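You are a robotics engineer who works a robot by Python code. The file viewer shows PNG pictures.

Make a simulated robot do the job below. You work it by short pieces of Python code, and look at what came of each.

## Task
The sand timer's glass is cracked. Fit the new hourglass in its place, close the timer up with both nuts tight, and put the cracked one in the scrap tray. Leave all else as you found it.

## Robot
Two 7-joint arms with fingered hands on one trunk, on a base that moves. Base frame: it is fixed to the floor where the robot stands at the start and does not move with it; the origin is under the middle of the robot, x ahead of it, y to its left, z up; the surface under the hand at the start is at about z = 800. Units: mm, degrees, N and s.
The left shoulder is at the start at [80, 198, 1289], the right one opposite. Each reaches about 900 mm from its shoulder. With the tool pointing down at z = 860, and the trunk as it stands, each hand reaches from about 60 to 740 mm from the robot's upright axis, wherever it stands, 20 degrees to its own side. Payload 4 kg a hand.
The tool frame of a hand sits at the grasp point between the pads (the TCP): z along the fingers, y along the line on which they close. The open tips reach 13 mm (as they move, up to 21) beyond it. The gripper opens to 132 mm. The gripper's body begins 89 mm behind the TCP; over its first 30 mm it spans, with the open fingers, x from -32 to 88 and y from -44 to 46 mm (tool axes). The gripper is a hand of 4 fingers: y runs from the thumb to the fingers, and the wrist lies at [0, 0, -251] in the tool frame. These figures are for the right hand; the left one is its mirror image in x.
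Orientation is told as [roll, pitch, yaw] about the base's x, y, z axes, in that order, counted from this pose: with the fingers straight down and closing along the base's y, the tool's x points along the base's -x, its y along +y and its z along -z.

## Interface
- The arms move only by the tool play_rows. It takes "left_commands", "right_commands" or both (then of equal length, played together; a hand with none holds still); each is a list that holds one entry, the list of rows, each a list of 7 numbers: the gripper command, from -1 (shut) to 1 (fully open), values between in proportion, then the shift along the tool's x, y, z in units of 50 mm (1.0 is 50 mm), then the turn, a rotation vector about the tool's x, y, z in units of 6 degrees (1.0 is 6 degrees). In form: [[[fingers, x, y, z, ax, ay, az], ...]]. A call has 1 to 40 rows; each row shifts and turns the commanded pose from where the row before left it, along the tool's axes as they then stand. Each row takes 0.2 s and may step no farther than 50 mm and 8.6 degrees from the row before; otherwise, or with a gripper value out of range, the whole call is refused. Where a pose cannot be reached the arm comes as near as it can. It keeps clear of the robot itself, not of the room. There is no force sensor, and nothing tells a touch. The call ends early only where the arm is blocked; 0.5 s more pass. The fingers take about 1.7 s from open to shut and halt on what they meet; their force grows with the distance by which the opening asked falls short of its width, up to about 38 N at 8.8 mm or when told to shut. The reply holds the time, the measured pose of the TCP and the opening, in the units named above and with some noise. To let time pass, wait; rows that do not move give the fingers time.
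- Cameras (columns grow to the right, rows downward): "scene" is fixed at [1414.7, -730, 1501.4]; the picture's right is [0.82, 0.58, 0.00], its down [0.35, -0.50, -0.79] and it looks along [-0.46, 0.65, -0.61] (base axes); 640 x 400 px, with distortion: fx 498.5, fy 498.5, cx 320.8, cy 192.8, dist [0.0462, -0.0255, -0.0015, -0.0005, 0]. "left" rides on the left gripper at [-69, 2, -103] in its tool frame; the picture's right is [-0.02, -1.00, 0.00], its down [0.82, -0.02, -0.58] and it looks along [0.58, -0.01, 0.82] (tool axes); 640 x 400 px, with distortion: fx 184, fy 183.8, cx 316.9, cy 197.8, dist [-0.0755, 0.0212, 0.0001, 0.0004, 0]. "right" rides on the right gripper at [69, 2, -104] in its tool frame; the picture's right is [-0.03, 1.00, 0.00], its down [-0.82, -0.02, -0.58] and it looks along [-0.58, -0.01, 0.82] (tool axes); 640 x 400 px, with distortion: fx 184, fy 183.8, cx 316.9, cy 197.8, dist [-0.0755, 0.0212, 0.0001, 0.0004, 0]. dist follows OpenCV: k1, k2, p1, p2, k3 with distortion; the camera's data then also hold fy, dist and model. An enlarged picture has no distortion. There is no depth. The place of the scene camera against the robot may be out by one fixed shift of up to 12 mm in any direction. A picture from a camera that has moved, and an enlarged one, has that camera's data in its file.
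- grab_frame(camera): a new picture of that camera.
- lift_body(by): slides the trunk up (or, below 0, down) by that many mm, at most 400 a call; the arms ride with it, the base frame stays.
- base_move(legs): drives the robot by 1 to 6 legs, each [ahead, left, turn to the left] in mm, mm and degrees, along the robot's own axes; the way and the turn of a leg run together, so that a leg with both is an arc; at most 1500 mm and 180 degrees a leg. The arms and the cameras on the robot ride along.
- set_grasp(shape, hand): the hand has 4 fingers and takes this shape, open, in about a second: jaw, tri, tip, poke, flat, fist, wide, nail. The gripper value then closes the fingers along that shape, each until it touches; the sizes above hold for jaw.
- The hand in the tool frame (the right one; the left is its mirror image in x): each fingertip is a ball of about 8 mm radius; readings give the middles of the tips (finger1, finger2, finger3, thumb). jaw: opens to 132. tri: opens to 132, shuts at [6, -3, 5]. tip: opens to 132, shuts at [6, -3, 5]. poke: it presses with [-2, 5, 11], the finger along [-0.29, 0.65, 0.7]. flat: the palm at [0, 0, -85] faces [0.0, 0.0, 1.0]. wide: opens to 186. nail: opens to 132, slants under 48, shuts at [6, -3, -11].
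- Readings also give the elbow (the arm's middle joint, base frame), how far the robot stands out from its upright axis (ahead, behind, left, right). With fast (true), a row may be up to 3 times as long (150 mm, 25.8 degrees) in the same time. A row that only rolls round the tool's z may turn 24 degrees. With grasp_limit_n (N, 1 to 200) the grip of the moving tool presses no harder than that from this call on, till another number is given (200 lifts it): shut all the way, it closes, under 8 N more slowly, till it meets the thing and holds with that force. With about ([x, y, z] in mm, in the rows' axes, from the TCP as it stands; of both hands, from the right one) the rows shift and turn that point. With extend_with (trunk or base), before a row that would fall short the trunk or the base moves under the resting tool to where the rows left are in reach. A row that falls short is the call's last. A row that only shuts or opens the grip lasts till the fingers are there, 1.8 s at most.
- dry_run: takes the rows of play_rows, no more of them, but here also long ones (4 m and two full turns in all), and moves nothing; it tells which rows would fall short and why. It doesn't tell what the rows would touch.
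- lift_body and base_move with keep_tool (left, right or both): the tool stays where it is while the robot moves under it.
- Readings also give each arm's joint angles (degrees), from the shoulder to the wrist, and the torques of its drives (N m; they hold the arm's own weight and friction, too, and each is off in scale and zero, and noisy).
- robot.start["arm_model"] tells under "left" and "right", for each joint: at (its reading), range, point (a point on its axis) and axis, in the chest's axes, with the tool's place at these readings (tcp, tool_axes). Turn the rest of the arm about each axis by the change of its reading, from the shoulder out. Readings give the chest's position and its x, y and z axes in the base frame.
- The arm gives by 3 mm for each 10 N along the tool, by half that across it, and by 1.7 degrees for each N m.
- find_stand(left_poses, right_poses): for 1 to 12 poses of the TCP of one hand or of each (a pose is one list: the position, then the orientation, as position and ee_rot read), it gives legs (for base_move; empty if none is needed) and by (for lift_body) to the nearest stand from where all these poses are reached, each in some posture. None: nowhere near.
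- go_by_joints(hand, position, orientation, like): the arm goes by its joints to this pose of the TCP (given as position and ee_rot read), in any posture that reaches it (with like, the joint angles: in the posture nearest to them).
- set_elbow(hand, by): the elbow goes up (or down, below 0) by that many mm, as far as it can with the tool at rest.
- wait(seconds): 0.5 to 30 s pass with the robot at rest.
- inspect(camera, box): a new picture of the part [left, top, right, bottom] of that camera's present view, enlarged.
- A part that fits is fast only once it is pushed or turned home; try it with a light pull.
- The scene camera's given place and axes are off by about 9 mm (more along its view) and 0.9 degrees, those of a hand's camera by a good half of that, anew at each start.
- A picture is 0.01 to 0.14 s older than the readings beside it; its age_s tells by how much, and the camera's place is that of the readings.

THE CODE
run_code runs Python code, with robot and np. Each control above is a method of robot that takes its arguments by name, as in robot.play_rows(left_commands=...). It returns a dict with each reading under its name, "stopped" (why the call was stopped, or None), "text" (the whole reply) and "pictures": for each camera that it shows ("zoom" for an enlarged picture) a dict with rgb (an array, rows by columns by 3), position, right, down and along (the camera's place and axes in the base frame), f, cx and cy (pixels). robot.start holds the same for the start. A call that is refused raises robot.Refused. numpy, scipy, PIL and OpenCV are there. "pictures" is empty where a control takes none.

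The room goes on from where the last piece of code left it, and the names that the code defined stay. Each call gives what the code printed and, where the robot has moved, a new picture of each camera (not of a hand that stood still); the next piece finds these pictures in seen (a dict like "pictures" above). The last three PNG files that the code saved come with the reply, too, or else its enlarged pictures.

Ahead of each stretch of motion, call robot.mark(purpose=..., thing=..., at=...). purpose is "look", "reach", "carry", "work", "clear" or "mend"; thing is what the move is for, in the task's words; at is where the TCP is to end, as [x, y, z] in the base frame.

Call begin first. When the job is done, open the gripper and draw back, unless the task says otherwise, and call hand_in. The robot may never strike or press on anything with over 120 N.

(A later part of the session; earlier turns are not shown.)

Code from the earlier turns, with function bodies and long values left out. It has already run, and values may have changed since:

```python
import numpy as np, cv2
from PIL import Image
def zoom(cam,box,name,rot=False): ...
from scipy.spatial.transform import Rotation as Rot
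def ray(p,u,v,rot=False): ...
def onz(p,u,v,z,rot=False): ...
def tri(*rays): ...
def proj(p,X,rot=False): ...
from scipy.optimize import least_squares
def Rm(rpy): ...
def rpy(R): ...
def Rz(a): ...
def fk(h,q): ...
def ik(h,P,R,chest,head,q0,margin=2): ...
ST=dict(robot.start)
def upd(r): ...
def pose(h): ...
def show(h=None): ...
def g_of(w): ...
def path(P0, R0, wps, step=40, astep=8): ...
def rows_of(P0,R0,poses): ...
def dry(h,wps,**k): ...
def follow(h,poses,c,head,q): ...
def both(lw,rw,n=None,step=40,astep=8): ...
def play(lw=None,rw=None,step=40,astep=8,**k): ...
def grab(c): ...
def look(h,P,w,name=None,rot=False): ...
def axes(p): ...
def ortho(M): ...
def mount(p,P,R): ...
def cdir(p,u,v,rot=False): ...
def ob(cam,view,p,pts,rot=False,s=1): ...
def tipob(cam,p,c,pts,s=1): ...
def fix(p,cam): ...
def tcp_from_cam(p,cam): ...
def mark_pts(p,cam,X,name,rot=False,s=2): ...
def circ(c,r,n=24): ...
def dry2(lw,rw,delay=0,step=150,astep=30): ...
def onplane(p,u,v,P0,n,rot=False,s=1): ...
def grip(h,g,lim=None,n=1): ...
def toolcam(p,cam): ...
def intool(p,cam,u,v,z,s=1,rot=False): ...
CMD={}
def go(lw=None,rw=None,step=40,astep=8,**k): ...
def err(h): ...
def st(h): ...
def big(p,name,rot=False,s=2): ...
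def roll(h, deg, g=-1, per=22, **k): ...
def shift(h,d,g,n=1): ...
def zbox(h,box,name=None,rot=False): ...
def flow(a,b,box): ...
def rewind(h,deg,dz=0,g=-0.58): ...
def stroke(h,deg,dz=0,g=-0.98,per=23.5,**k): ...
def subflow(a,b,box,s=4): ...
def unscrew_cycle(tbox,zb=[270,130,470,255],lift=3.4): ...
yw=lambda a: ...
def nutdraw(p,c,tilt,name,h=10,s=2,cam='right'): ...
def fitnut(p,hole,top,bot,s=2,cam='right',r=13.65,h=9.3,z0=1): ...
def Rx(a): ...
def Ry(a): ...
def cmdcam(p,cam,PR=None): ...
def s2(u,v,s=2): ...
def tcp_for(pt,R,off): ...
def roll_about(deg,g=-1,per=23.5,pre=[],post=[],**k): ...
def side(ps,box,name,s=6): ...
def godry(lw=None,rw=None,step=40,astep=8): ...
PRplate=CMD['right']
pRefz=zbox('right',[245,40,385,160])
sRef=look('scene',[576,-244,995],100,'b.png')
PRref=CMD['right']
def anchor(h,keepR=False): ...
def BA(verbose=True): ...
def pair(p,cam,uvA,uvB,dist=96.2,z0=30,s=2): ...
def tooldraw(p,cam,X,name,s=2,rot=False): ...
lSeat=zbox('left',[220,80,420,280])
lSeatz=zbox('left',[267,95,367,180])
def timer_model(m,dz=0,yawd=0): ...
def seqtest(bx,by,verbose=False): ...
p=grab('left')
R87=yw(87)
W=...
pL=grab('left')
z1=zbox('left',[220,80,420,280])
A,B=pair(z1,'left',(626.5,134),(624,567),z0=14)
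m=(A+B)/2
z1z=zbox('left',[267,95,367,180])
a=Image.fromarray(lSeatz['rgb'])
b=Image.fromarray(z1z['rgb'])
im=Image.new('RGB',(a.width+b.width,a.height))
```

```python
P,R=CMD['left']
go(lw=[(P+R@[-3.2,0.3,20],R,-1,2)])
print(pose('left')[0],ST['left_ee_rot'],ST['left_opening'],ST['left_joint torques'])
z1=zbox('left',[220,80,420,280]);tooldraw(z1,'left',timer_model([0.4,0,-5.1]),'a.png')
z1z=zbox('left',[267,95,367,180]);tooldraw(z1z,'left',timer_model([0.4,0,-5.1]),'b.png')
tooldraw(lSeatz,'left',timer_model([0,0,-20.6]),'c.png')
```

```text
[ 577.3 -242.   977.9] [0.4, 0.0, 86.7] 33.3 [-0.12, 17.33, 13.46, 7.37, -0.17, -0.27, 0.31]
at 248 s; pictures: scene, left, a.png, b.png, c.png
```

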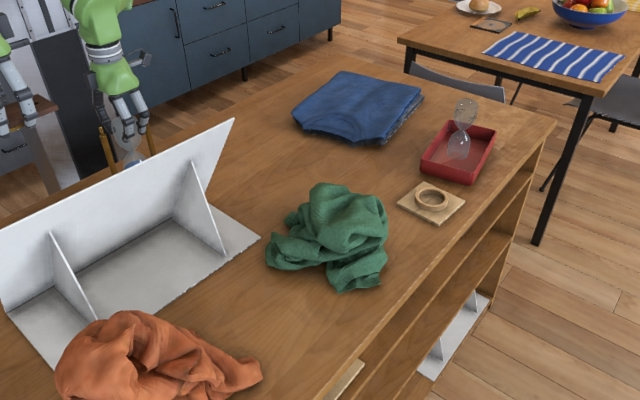

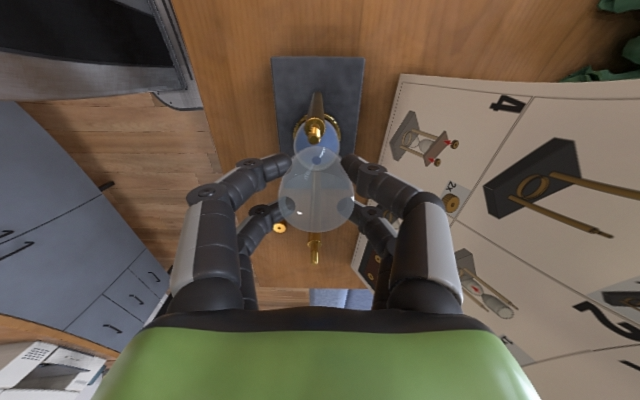

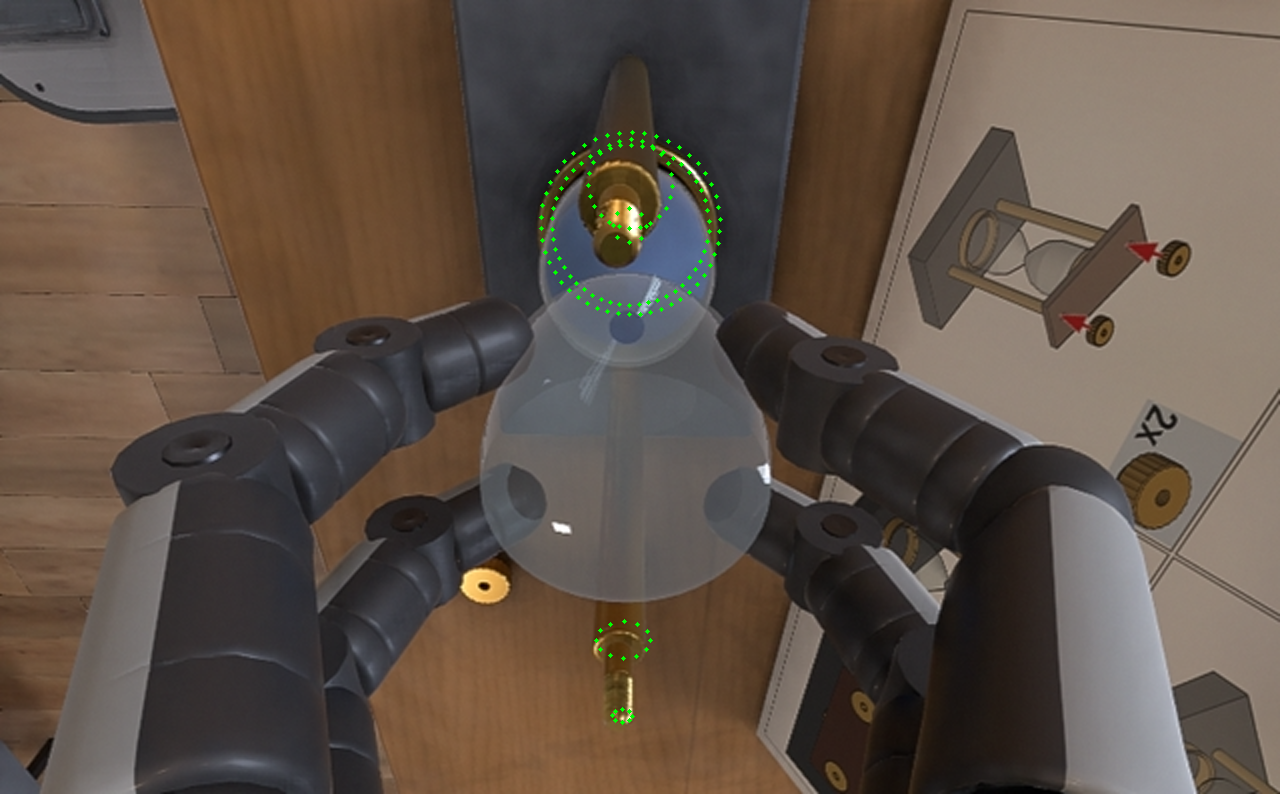

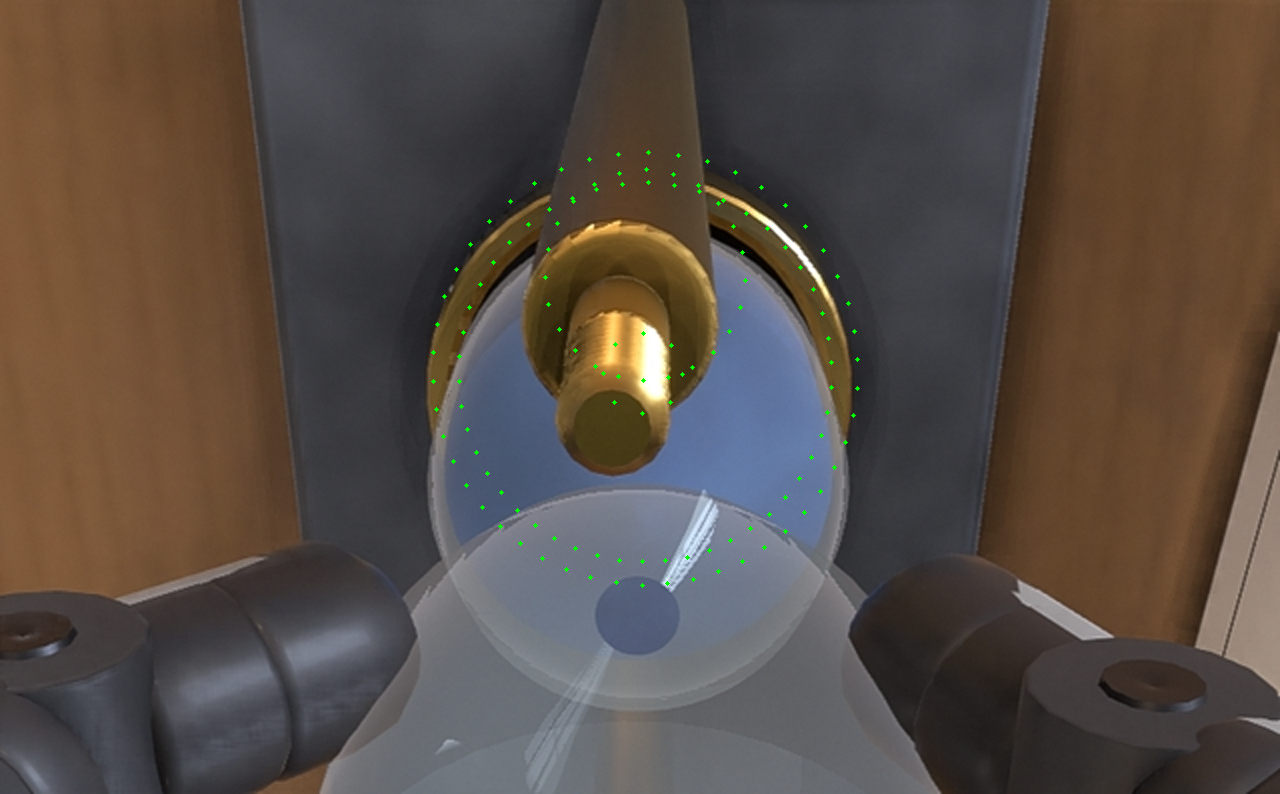

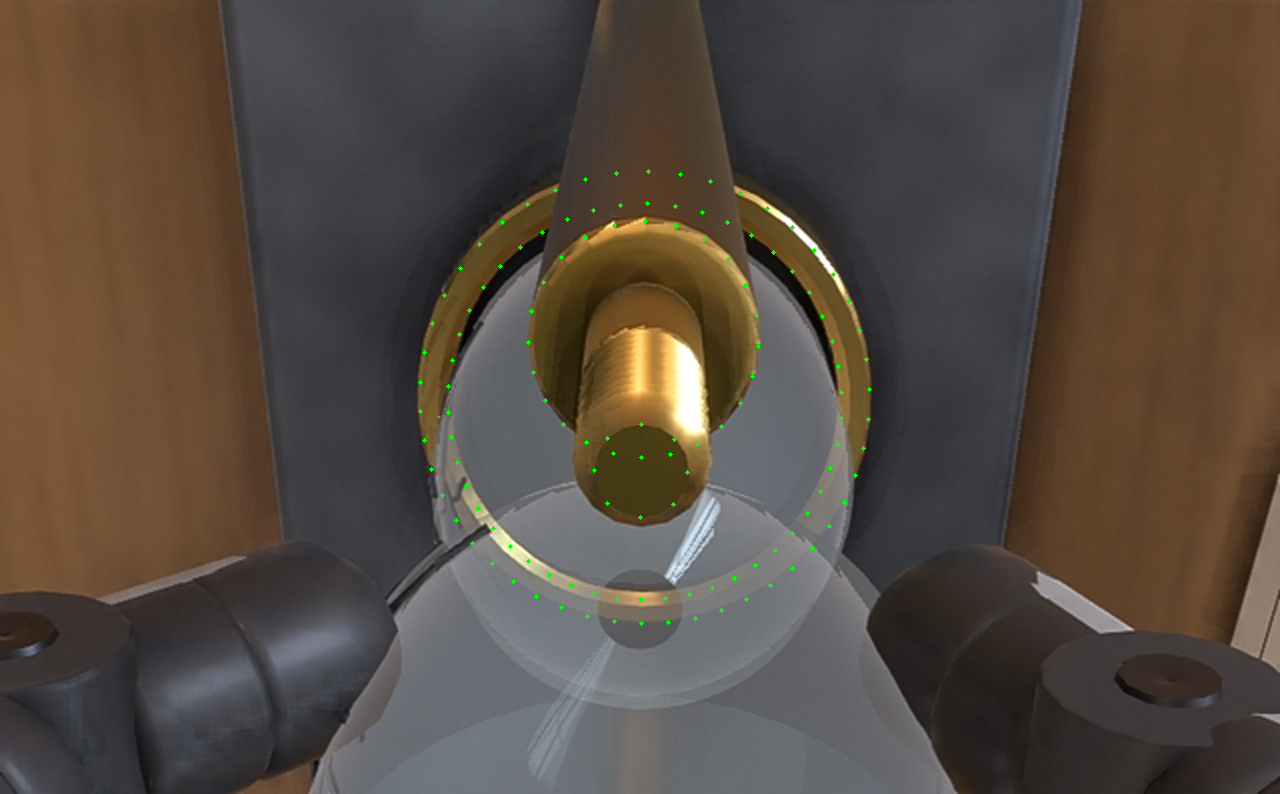

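```python
A,B=pair(z1,'left',(619.7,199),(619.5,647.5),z0=-5);m=(A+B)/2;print(A,B,m)
print(intool(z1z,'left',621,318,m[2],2))
# ring fit
def ringfit(p,outer,z,s=2):
    X=np.array([intool(p,'left',u,v,z,s)[:2] for u,v in outer])
    f=least_squares(lambda c:np.linalg.norm(X-c,axis=1)-31.2,[0,0]);return f.x,np.abs(f.fun).max()
print(ringfit(z1z,[(428,380),(445,305),(490,232),(548,194),(712,183),(775,215),(825,280),(851,370)],m[2]+141.2))
print(ringfit(lSeatz,[(418,390),(435,310),(478,243),(556,186),(736,183),(795,222),(845,292),(871,390)],-20.6+141.2))
tooldraw(z1z,'left',timer_model(m),'b.png')
```

```text
[-45.97   1.45  -5.76] [50.23  0.85 -5.76] [ 2.13  1.15 -5.76]
[-45.55   1.39  -5.76]
(array([2.83, 0.54]), np.float64(0.39236492889925145))
(array([-0.34, -0.1 ]), np.float64(0.2932611749674088))
at 248 s; pictures: b.png
```

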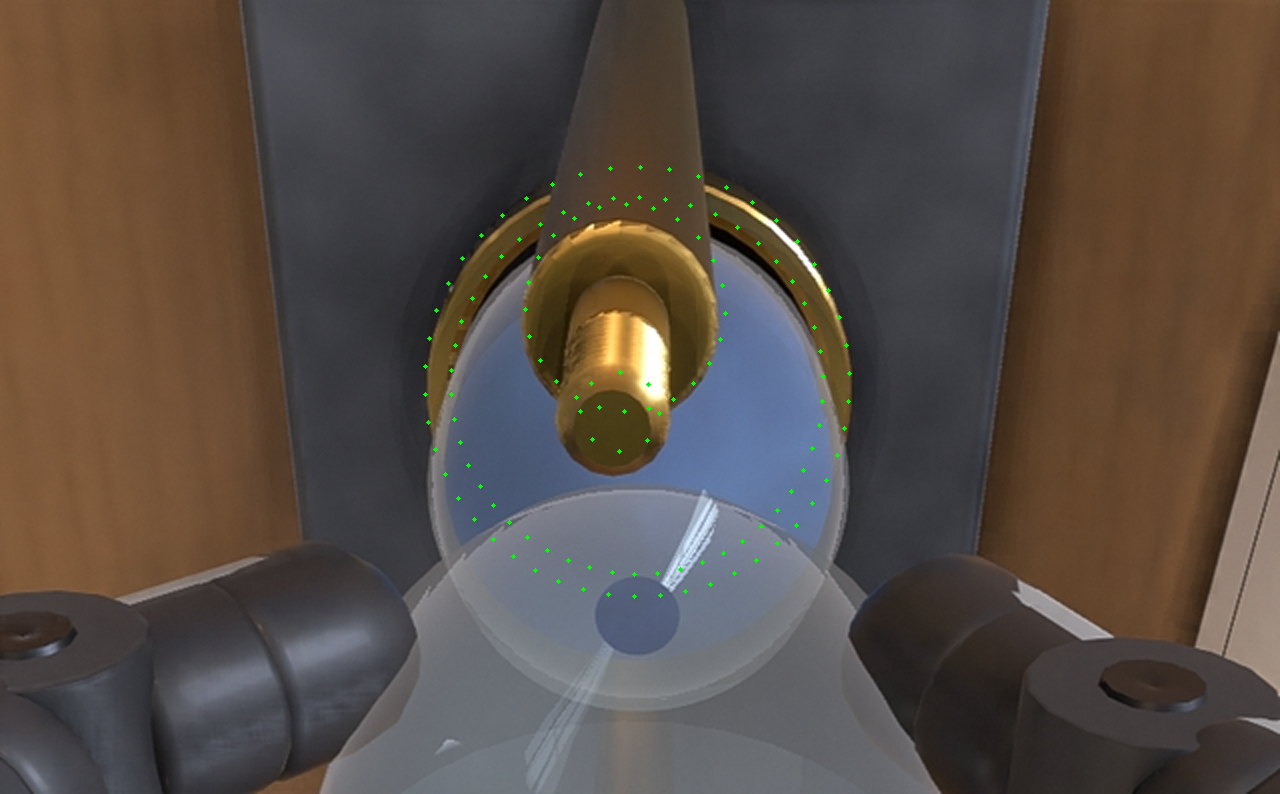

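```python
P,R=CMD['left']
go(lw=[(P+R@[2.5,0.1,1.0],R,-1,1)])
print(pose('left')[0],ST['left_ee_rot'],ST['left_opening'],ST['left_joint torques'])
z1=zbox('left',[220,80,420,280]);tooldraw(z1,'left',timer_model([0.2,0.5,-6.8]),'a.png')
z1z=zbox('left',[267,95,367,180]);tooldraw(z1z,'left',timer_model([0.2,0.5,-6.8]),'b.png')
```

```text
[ 576.2 -244.1  977. ] [0.4, 0.0, 86.7] 33.3 [-0.12, 18.22, 12.93, 7.53, -0.27, -0.17, 0.34]
at 249 s; pictures: scene, a.png, b.png
```

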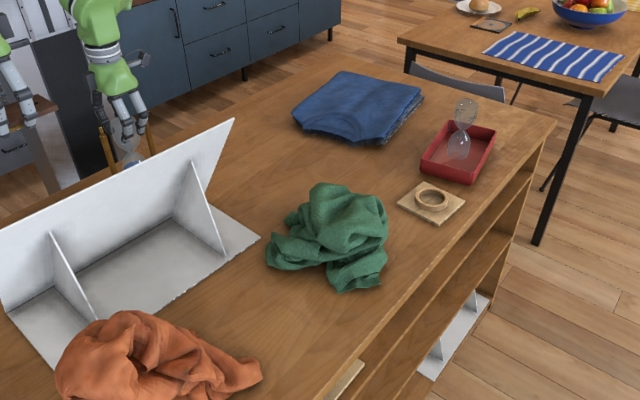

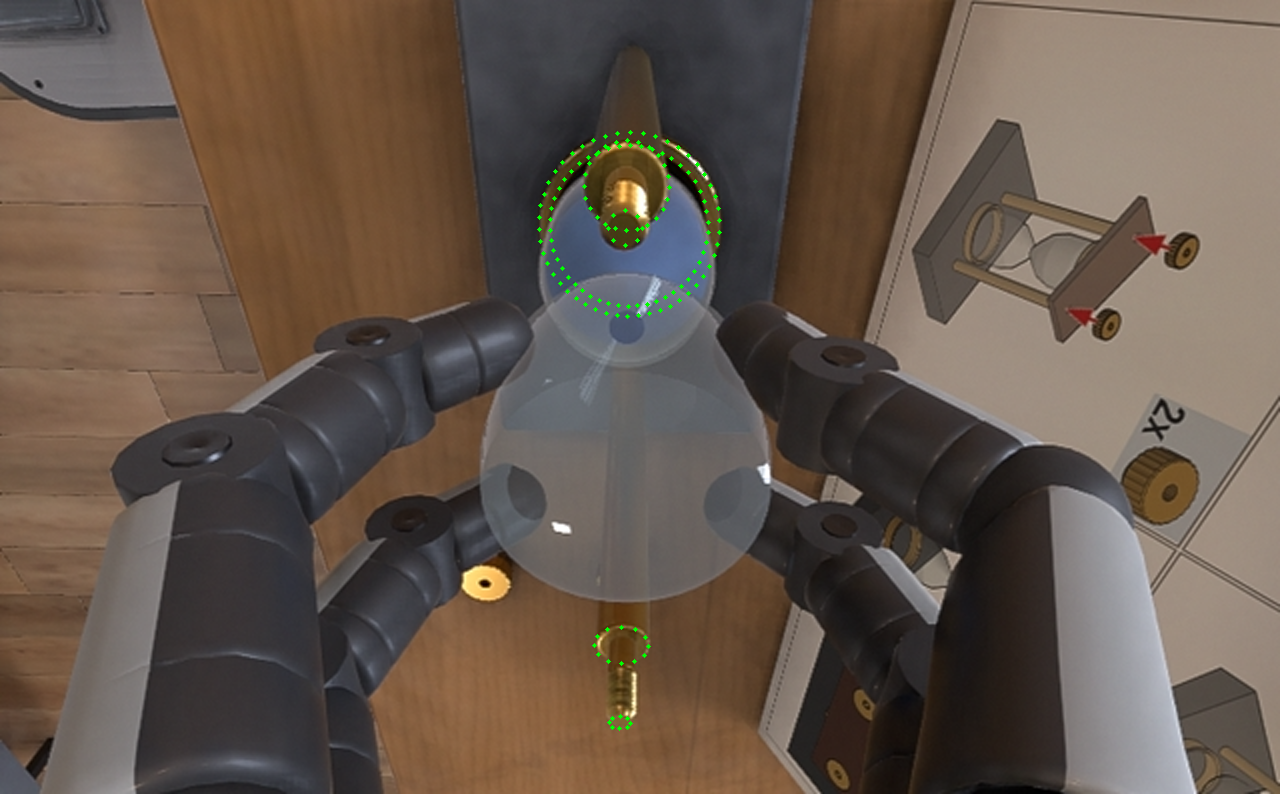

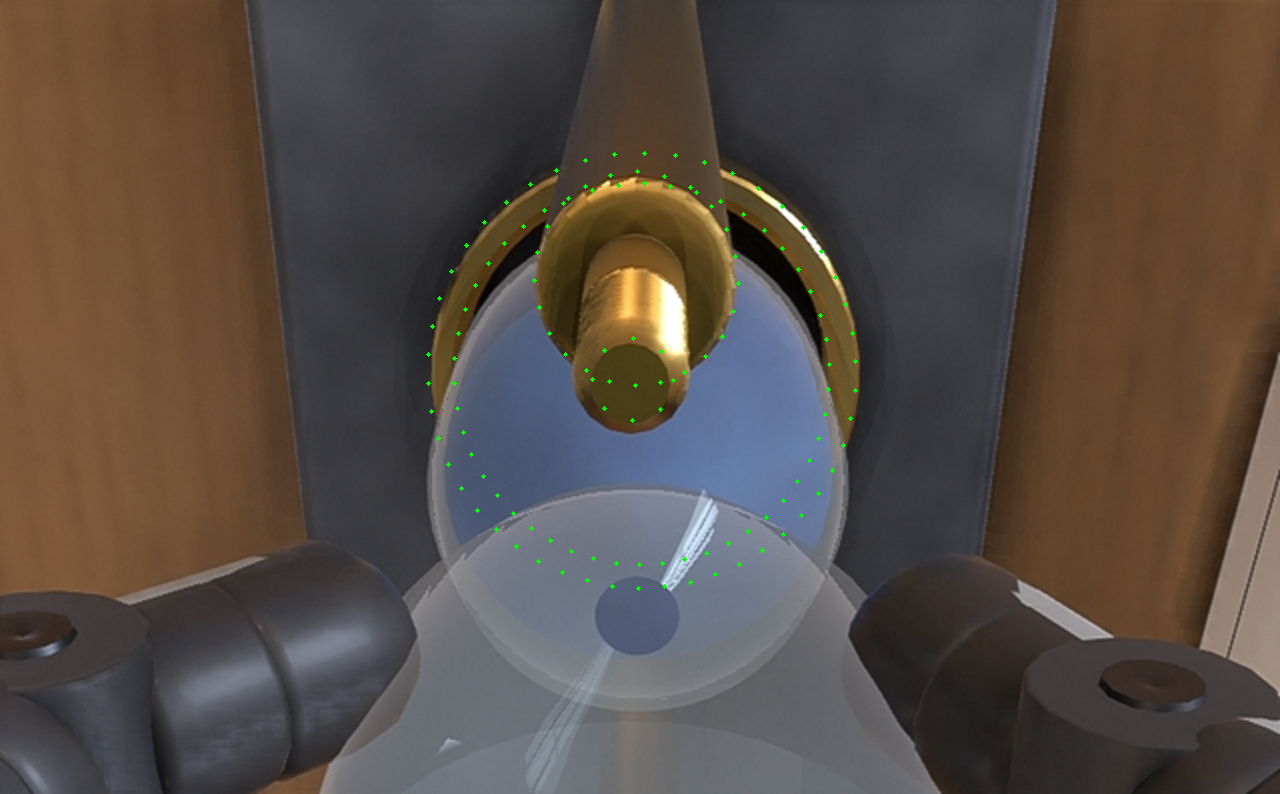

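```python
P,R=CMD['left']
go(lw=[(P+R@[0,-0.2,14.2],R,-1,6)])
print(pose('left')[0],ST['left_ee_rot'],ST['left_opening'],ST['left_joint torques'])
z1=zbox('left',[220,80,420,280]);tooldraw(z1,'left',timer_model([0,0,-20.6]),'a.png')
z1z=zbox('left',[267,95,367,180]);tooldraw(z1z,'left',timer_model([0,0,-20.6]),'b.png')
zs=look('scene',[576,-244,990],120,'sz.png')
```

```text
[ 576.5 -244.8  964.1] [0.4, 0.0, 86.7] 33.3 [-0.08, 17.67, 13.41, 7.79, -0.13, -0.18, 0.34]
at 251 s; pictures: scene, left, a.png, b.png, sz.png
```

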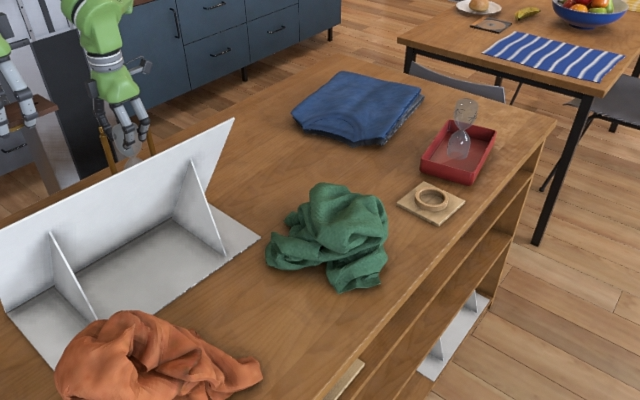

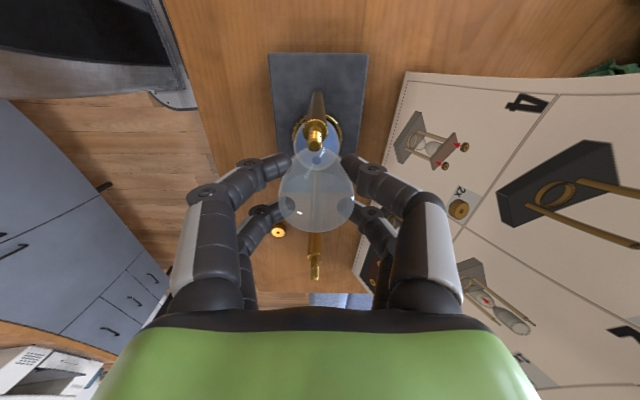

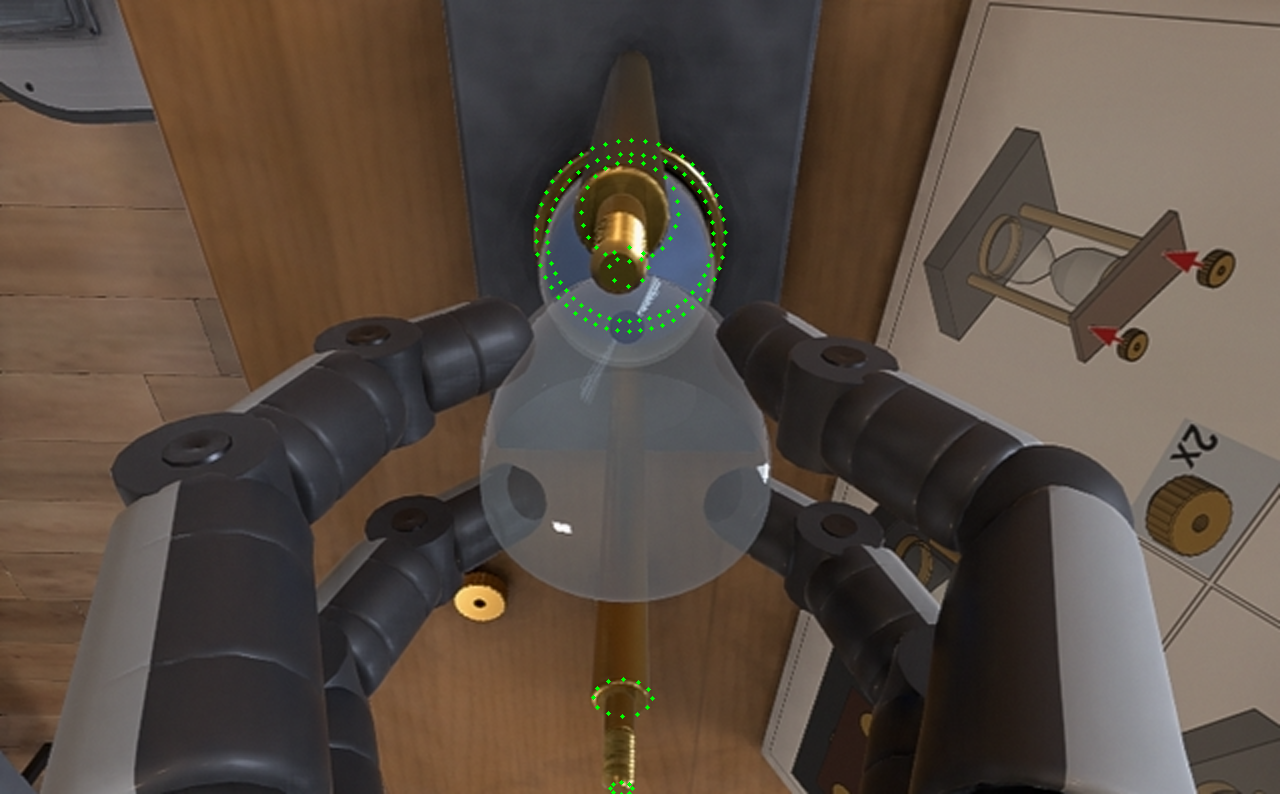

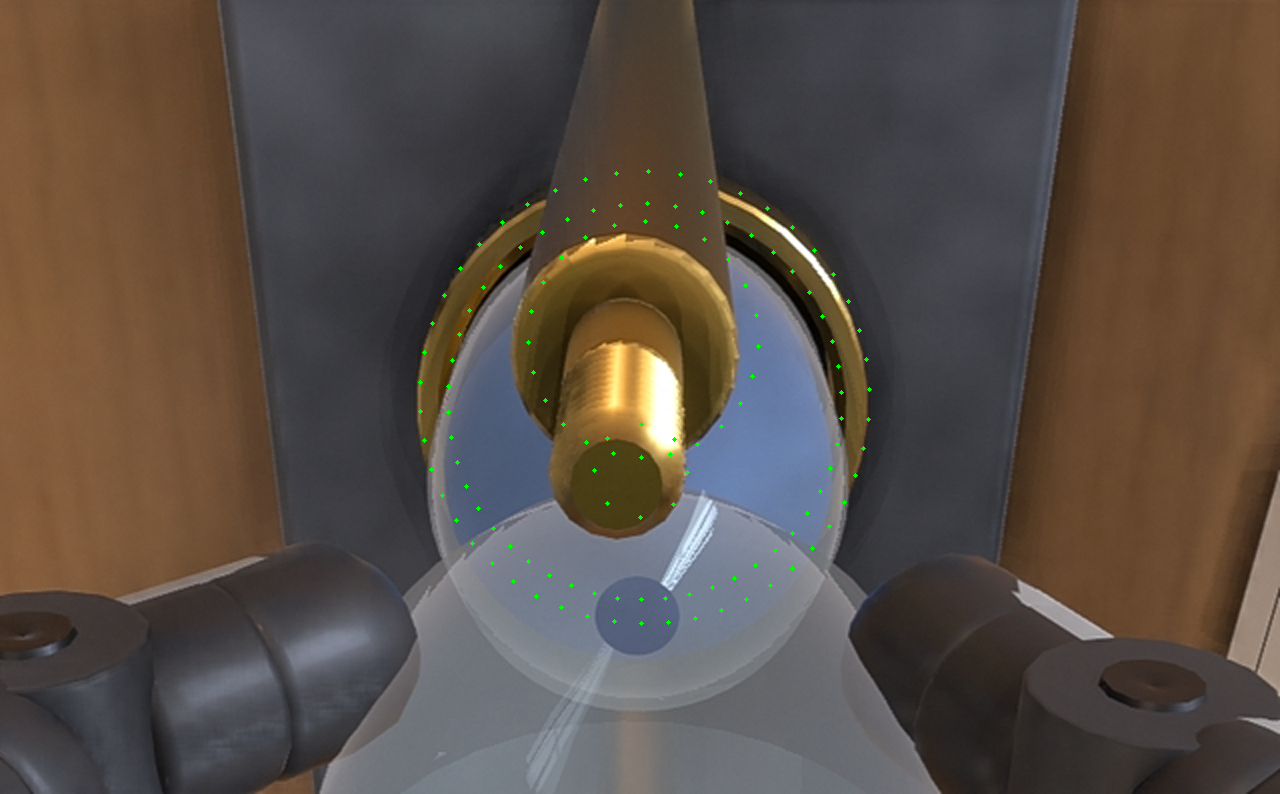

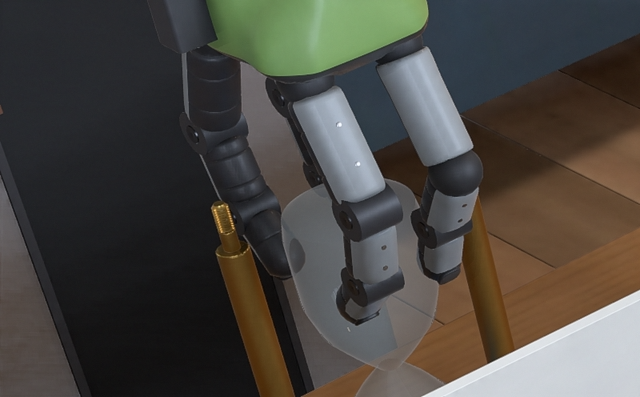

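```python
P,R=CMD['left']
go(lw=[(P+R@[0.2,0.4,0.7],R,-1,1)])
robot.mark(purpose='clear',thing='new hourglass',at=[576,-244,1036])
grip('left',g_of(62),n=2)
print(ST['left_opening'])
z1z=zbox('left',[267,95,367,180]);tooldraw(z1z,'left',timer_model([0,0,-21]),'b.png')
zs=look('scene',[576,-244,990],120,'sz.png')
P,R=CMD['left']
Rp=Rm([0,-58,-3.1])@Rz(180)
def slerp(Ra,Rb,t): return Rot.from_rotvec(Rot.from_matrix(Rb@Ra.T).as_rotvec()*t).as_matrix()@Ra
WL=[(P+[0,0,72],R,g_of(62),3),((520,-200,1040),slerp(R,Rp,.2),0.3),((470,-170,990),slerp(R,Rp,.6),0.8),((475,-215,925),slerp(R,Rp,.92),1),((505,-241,908),Rp,1)]
godry(lw=WL,step=35)
```

```text
61.6
19 ok
at 253 s; pictures: scene, left, b.png, sz.png
```

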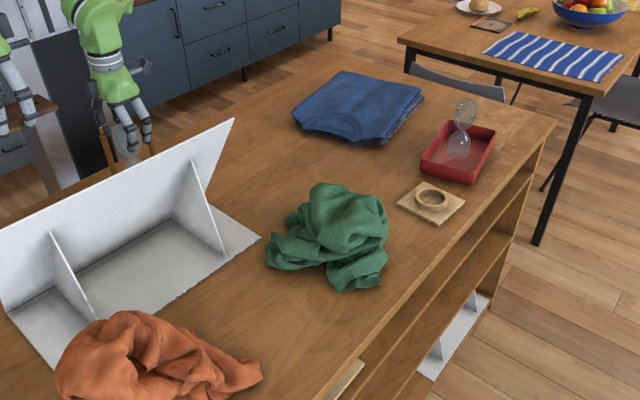

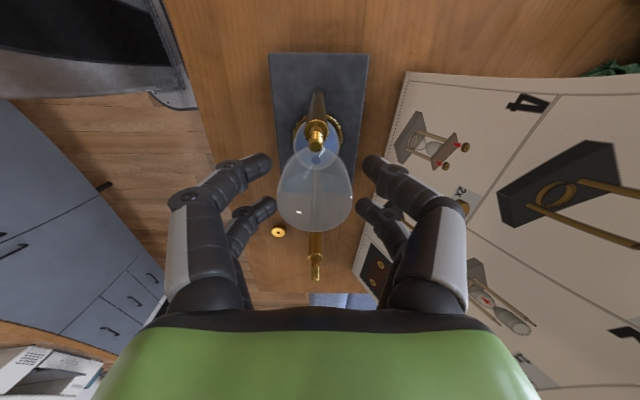

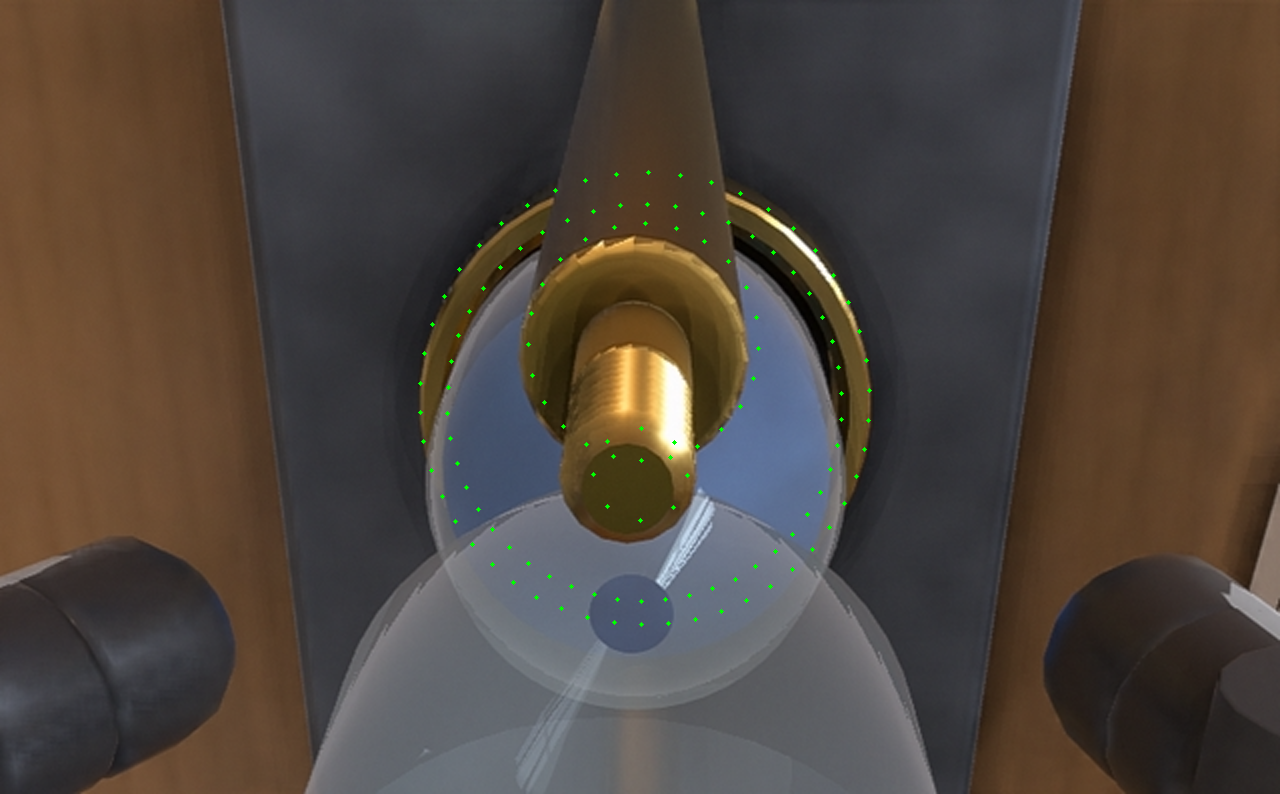

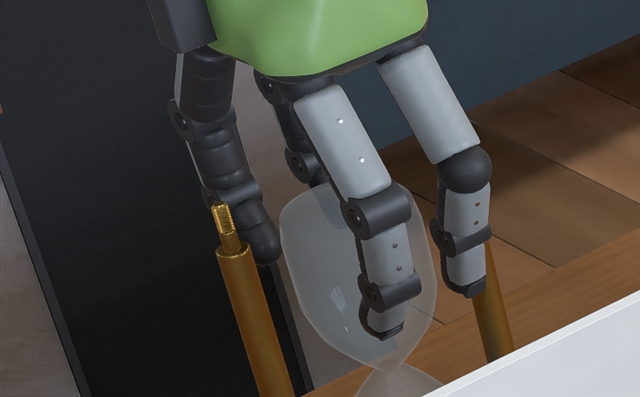

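```python
def clear(poses):
    best=1e9
    for P_,R_,g_ in poses:
        w=8+(g_+1)*66/1
        w=8+(g_+1)/2*66
        pts=[P_+R_@np.array([sx*18,sy*(w+e),z]) for sx in(-1,1) for sy in(-1,1) for z,e in((7,0),(-15,8),(-40,14),(-80,0))]
        for q in pts:
            for c,rad,top in(((578.6,-195.8),6,1003.4),((573.8,-291.8),6,1003.4),((576,-244),26,985)):
                d=np.hypot(max(0,np.hypot(q[0]-c[0],q[1]-c[1])-rad),max(0,q[2]-top))-9
                best=min(best,d)
    return best
ps=path(*CMD['left'],WL,10,2);print([round(clear(ps[i:i+4]),0) for i in range(0,len(ps),4)])
print(PRplate,PRref)
Pr,Rr=CMD['right']
Rpl=PRplate[1]
WR=[(Pr,Rr,-1,10),((600,-340,1075),Rpl,-1,5),((576,-250,1045),Rpl,-1,4),((576,-244.3,1020),Rpl,-1,3)]
godry(lw=WL,rw=WR,step=35)
```

```text
[np.float64(7.0), np.float64(15.0), np.float64(28.0), np.float64(22.0), np.float64(24.0), np.float64(26.0), np.float64(25.0), np.float64(28.0), np.float64(40.0), np.float64(56.0), np.float64(71.0), np.float64(71.0), np.float64(72.0), np.float64(74.0), np.float64(58.0), np.float64(46.0)]
(array([ 575.72, -244.34,  992.8 ]), array([[-0.05, -1.  ,  0.  ],
       [-1.  ,  0.05,  0.  ],
       [ 0.  ,  0.  , -1.  ]])) (array([ 575.72, -244.34, 1016.8 ]), array([[-0.05, -1.  ,  0.  ],
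       [-1.  ,  0.05,  0.  ],
       [ 0.  ,  0.  , -1.  ]]))
22 ok
at 253 s; pictures: scene
```

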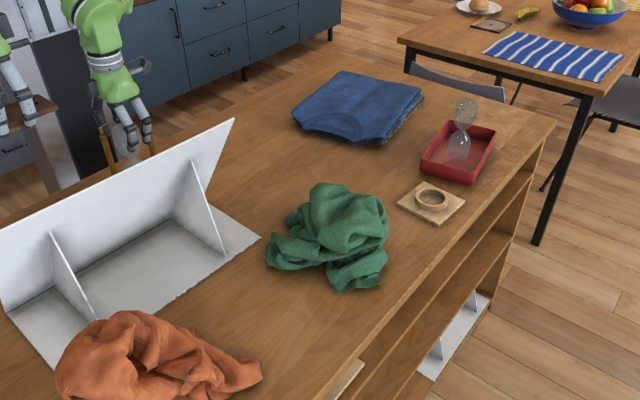

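```python
robot.mark(purpose='clear',thing='new hourglass',at=[470,-170,990])
go(lw=WL[:3],step=35)
robot.mark(purpose='carry',thing='top plate of the timer',at=[576,-244,1020])
WR=[((600,-340,1075),Rpl,-1,5),((576,-250,1045),Rpl,-1,4),((576,-244.3,1020),Rpl,-1,3)]
go(lw=WL[3:],rw=WR,step=35)
print(pose('left')[0],pose('right')[0],ST['right_ee_rot'],ST['right_opening'],ST['chest position'],ST['right_joint angles'],ST['left_joint angles'])
pz=zbox('right',[245,40,385,160])
def cat(ps,name,s=1):
    ims=[Image.fromarray(p['rgb']).resize((int(p['rgb'].shape[1]*s),int(p['rgb'].shape[0]*s)),Image.BICUBIC) for p in ps]
    im=Image.new('RGB',(sum(i.width for i in ims),max(i.height for i in ims)));x=0
    for i in ims: im.paste(i,(x,0));x+=i.width
    im.save(name)
cat([pRefz,pz],'a.png',1.3)
zs=look('scene',[576,-244,995],100);cat([sRef,zs],'b.png',1.2)
big(grab('left'),'l.png')
```

```text
[ 505.  -240.6  904.9] [ 576.6 -244.3 1018.5] [0.0, 0.1, 87.3] 52.7 [97.1, -54.5, 1381.0] [-1.6, -20.5, 83.6, 50.8, 117.2, 151.0, -58.6] [-72.4, -7.8, 34.9, 61.8, -31.5, -85.6, 14.5]
at 259 s; pictures: scene, right, left, a.png, b.png, l.png
```

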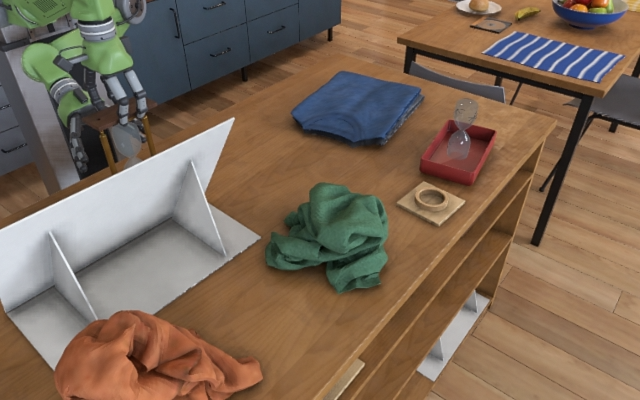

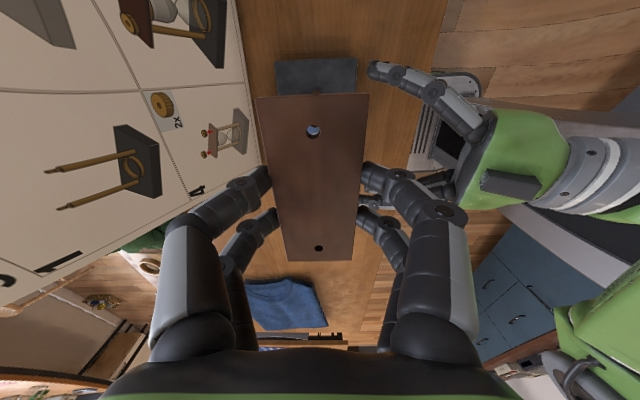

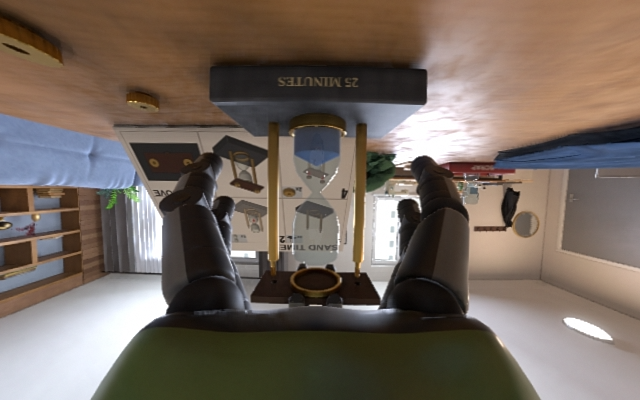

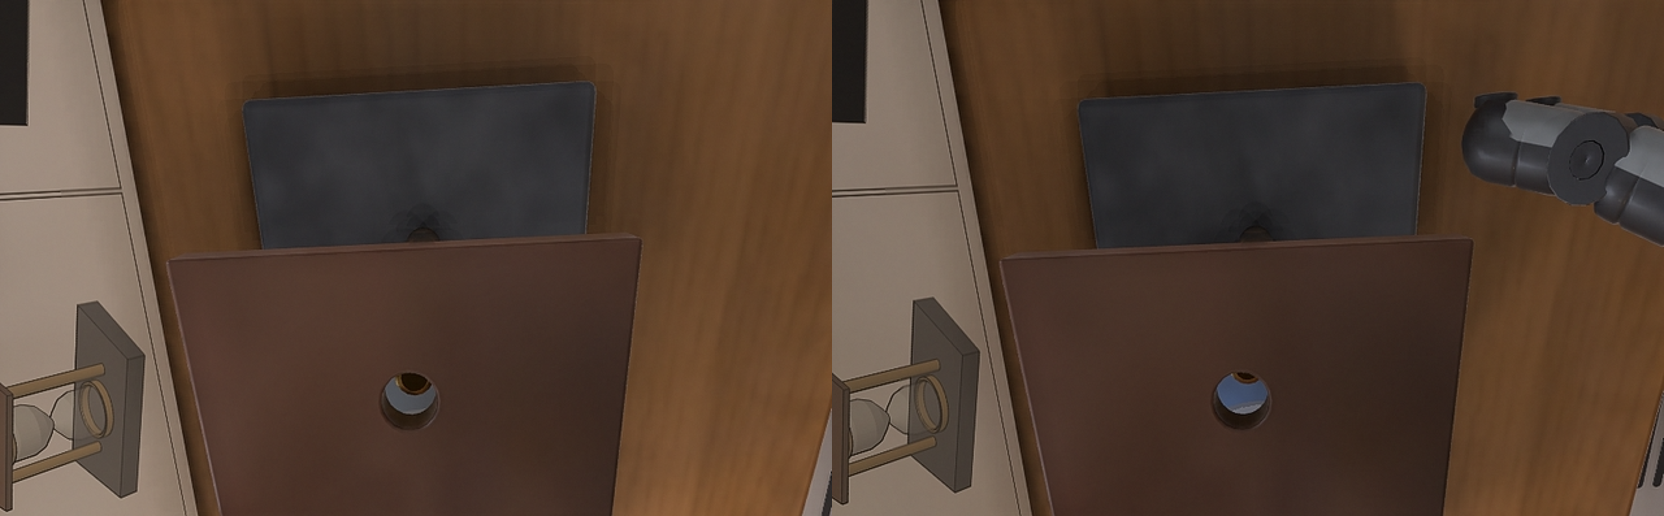

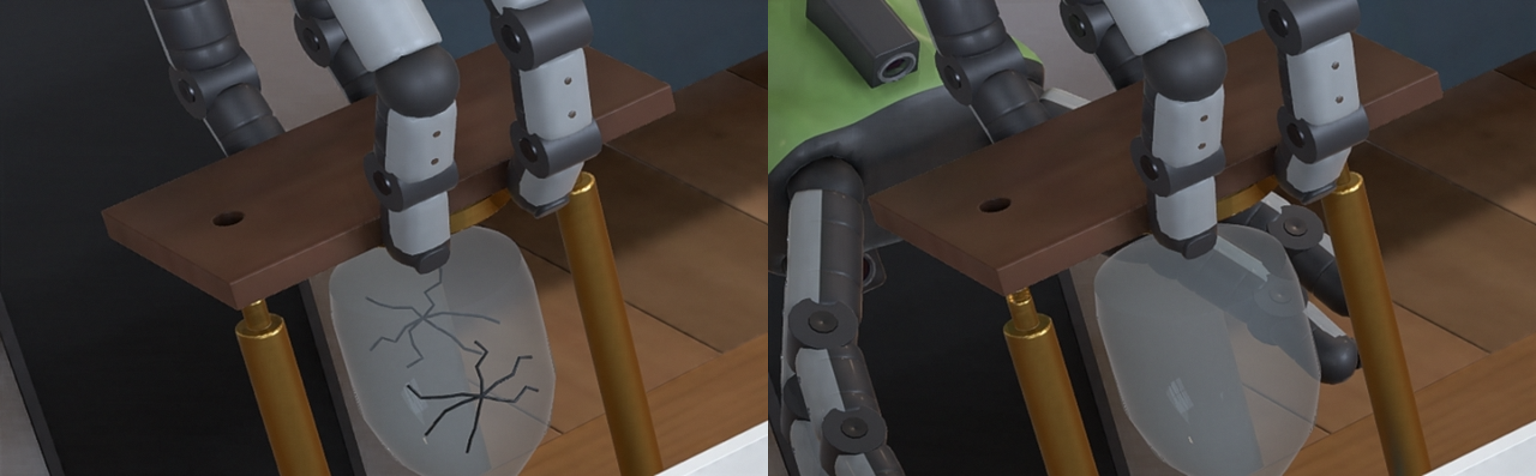

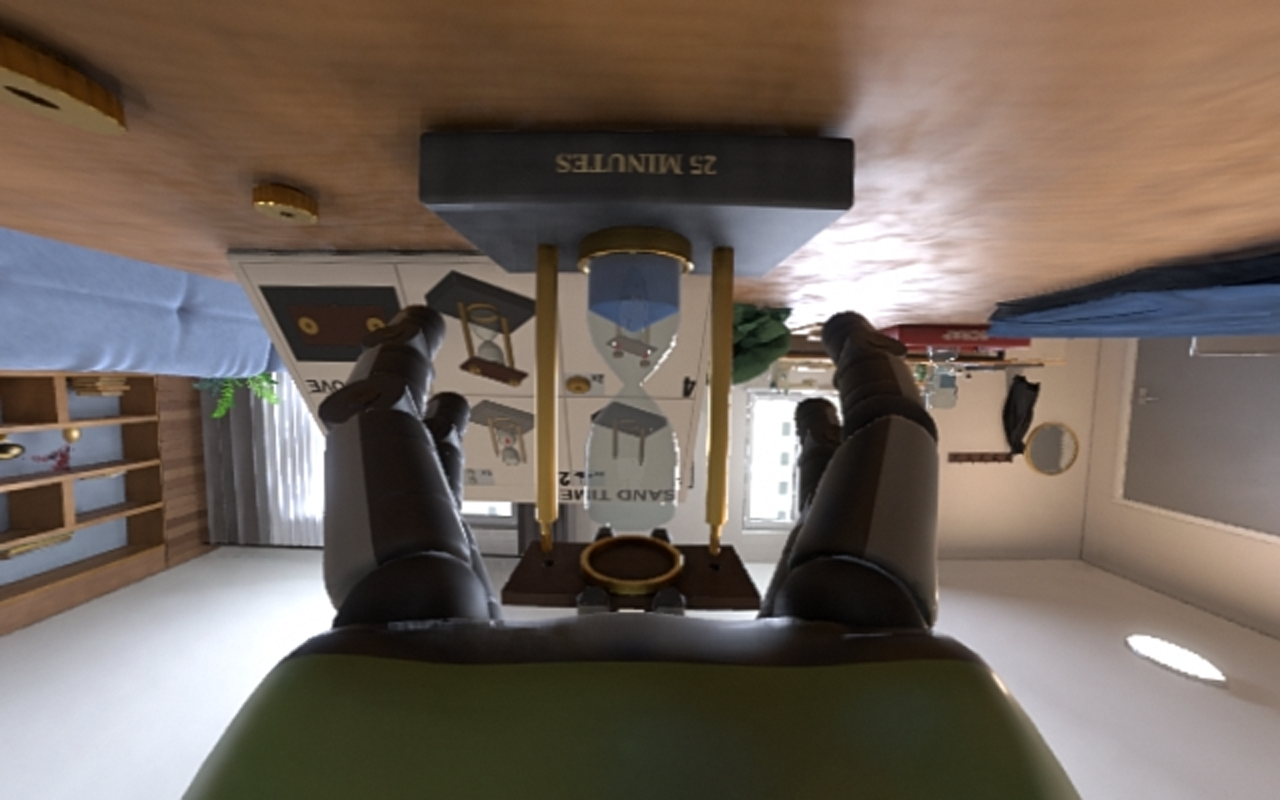

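```python
lz=zbox('left',[245,230,390,320]);Image.fromarray(cv2.resize(lz['rgb'],None,fx=2,fy=2,interpolation=cv2.INTER_CUBIC)).rotate(180).save('a.png')
lz2=zbox('left',[255,100,375,175]);Image.fromarray(cv2.resize(lz2['rgb'],None,fx=2,fy=2,interpolation=cv2.INTER_CUBIC)).rotate(180).save('b.png')
print(pRefz['rgb'].shape)
for b in [(180,55,240,120),(410,50,470,120),(290,270,340,340),(120,190,200,260),(430,170,500,240)]: print(b,subflow(pRefz,pz,b))
for b in [(70,160,130,220),(160,165,220,200),(500,50,580,110),(185,255,245,330),(480,150,530,220)]: print(b,subflow(sRef,zs,b))
```

```text
(397, 640, 3)
(180, 55, 240, 120) (2.5, -0.5, 0.96)
(410, 50, 470, 120) (-1.25, 0.75, 0.87)
(290, 270, 340, 340) (0.0, -0.25, 0.68)
(120, 190, 200, 260) (7.75, 29.75, 0.87)
(430, 170, 500, 240) (-0.5, 0.5, 0.89)
(70, 160, 130, 220) (30.0, 6.5, 0.68)
(160, 165, 220, 200) (-0.75, -11.5, 0.99)
(500, 50, 580, 110) (-0.25, -11.25, 0.97)
(185, 255, 245, 330) (0.0, 0.0, 0.99)
(480, 150, 530, 220) (0.0, 0.0, 1.0)
at 259 s; pictures: a.png, b.png
```

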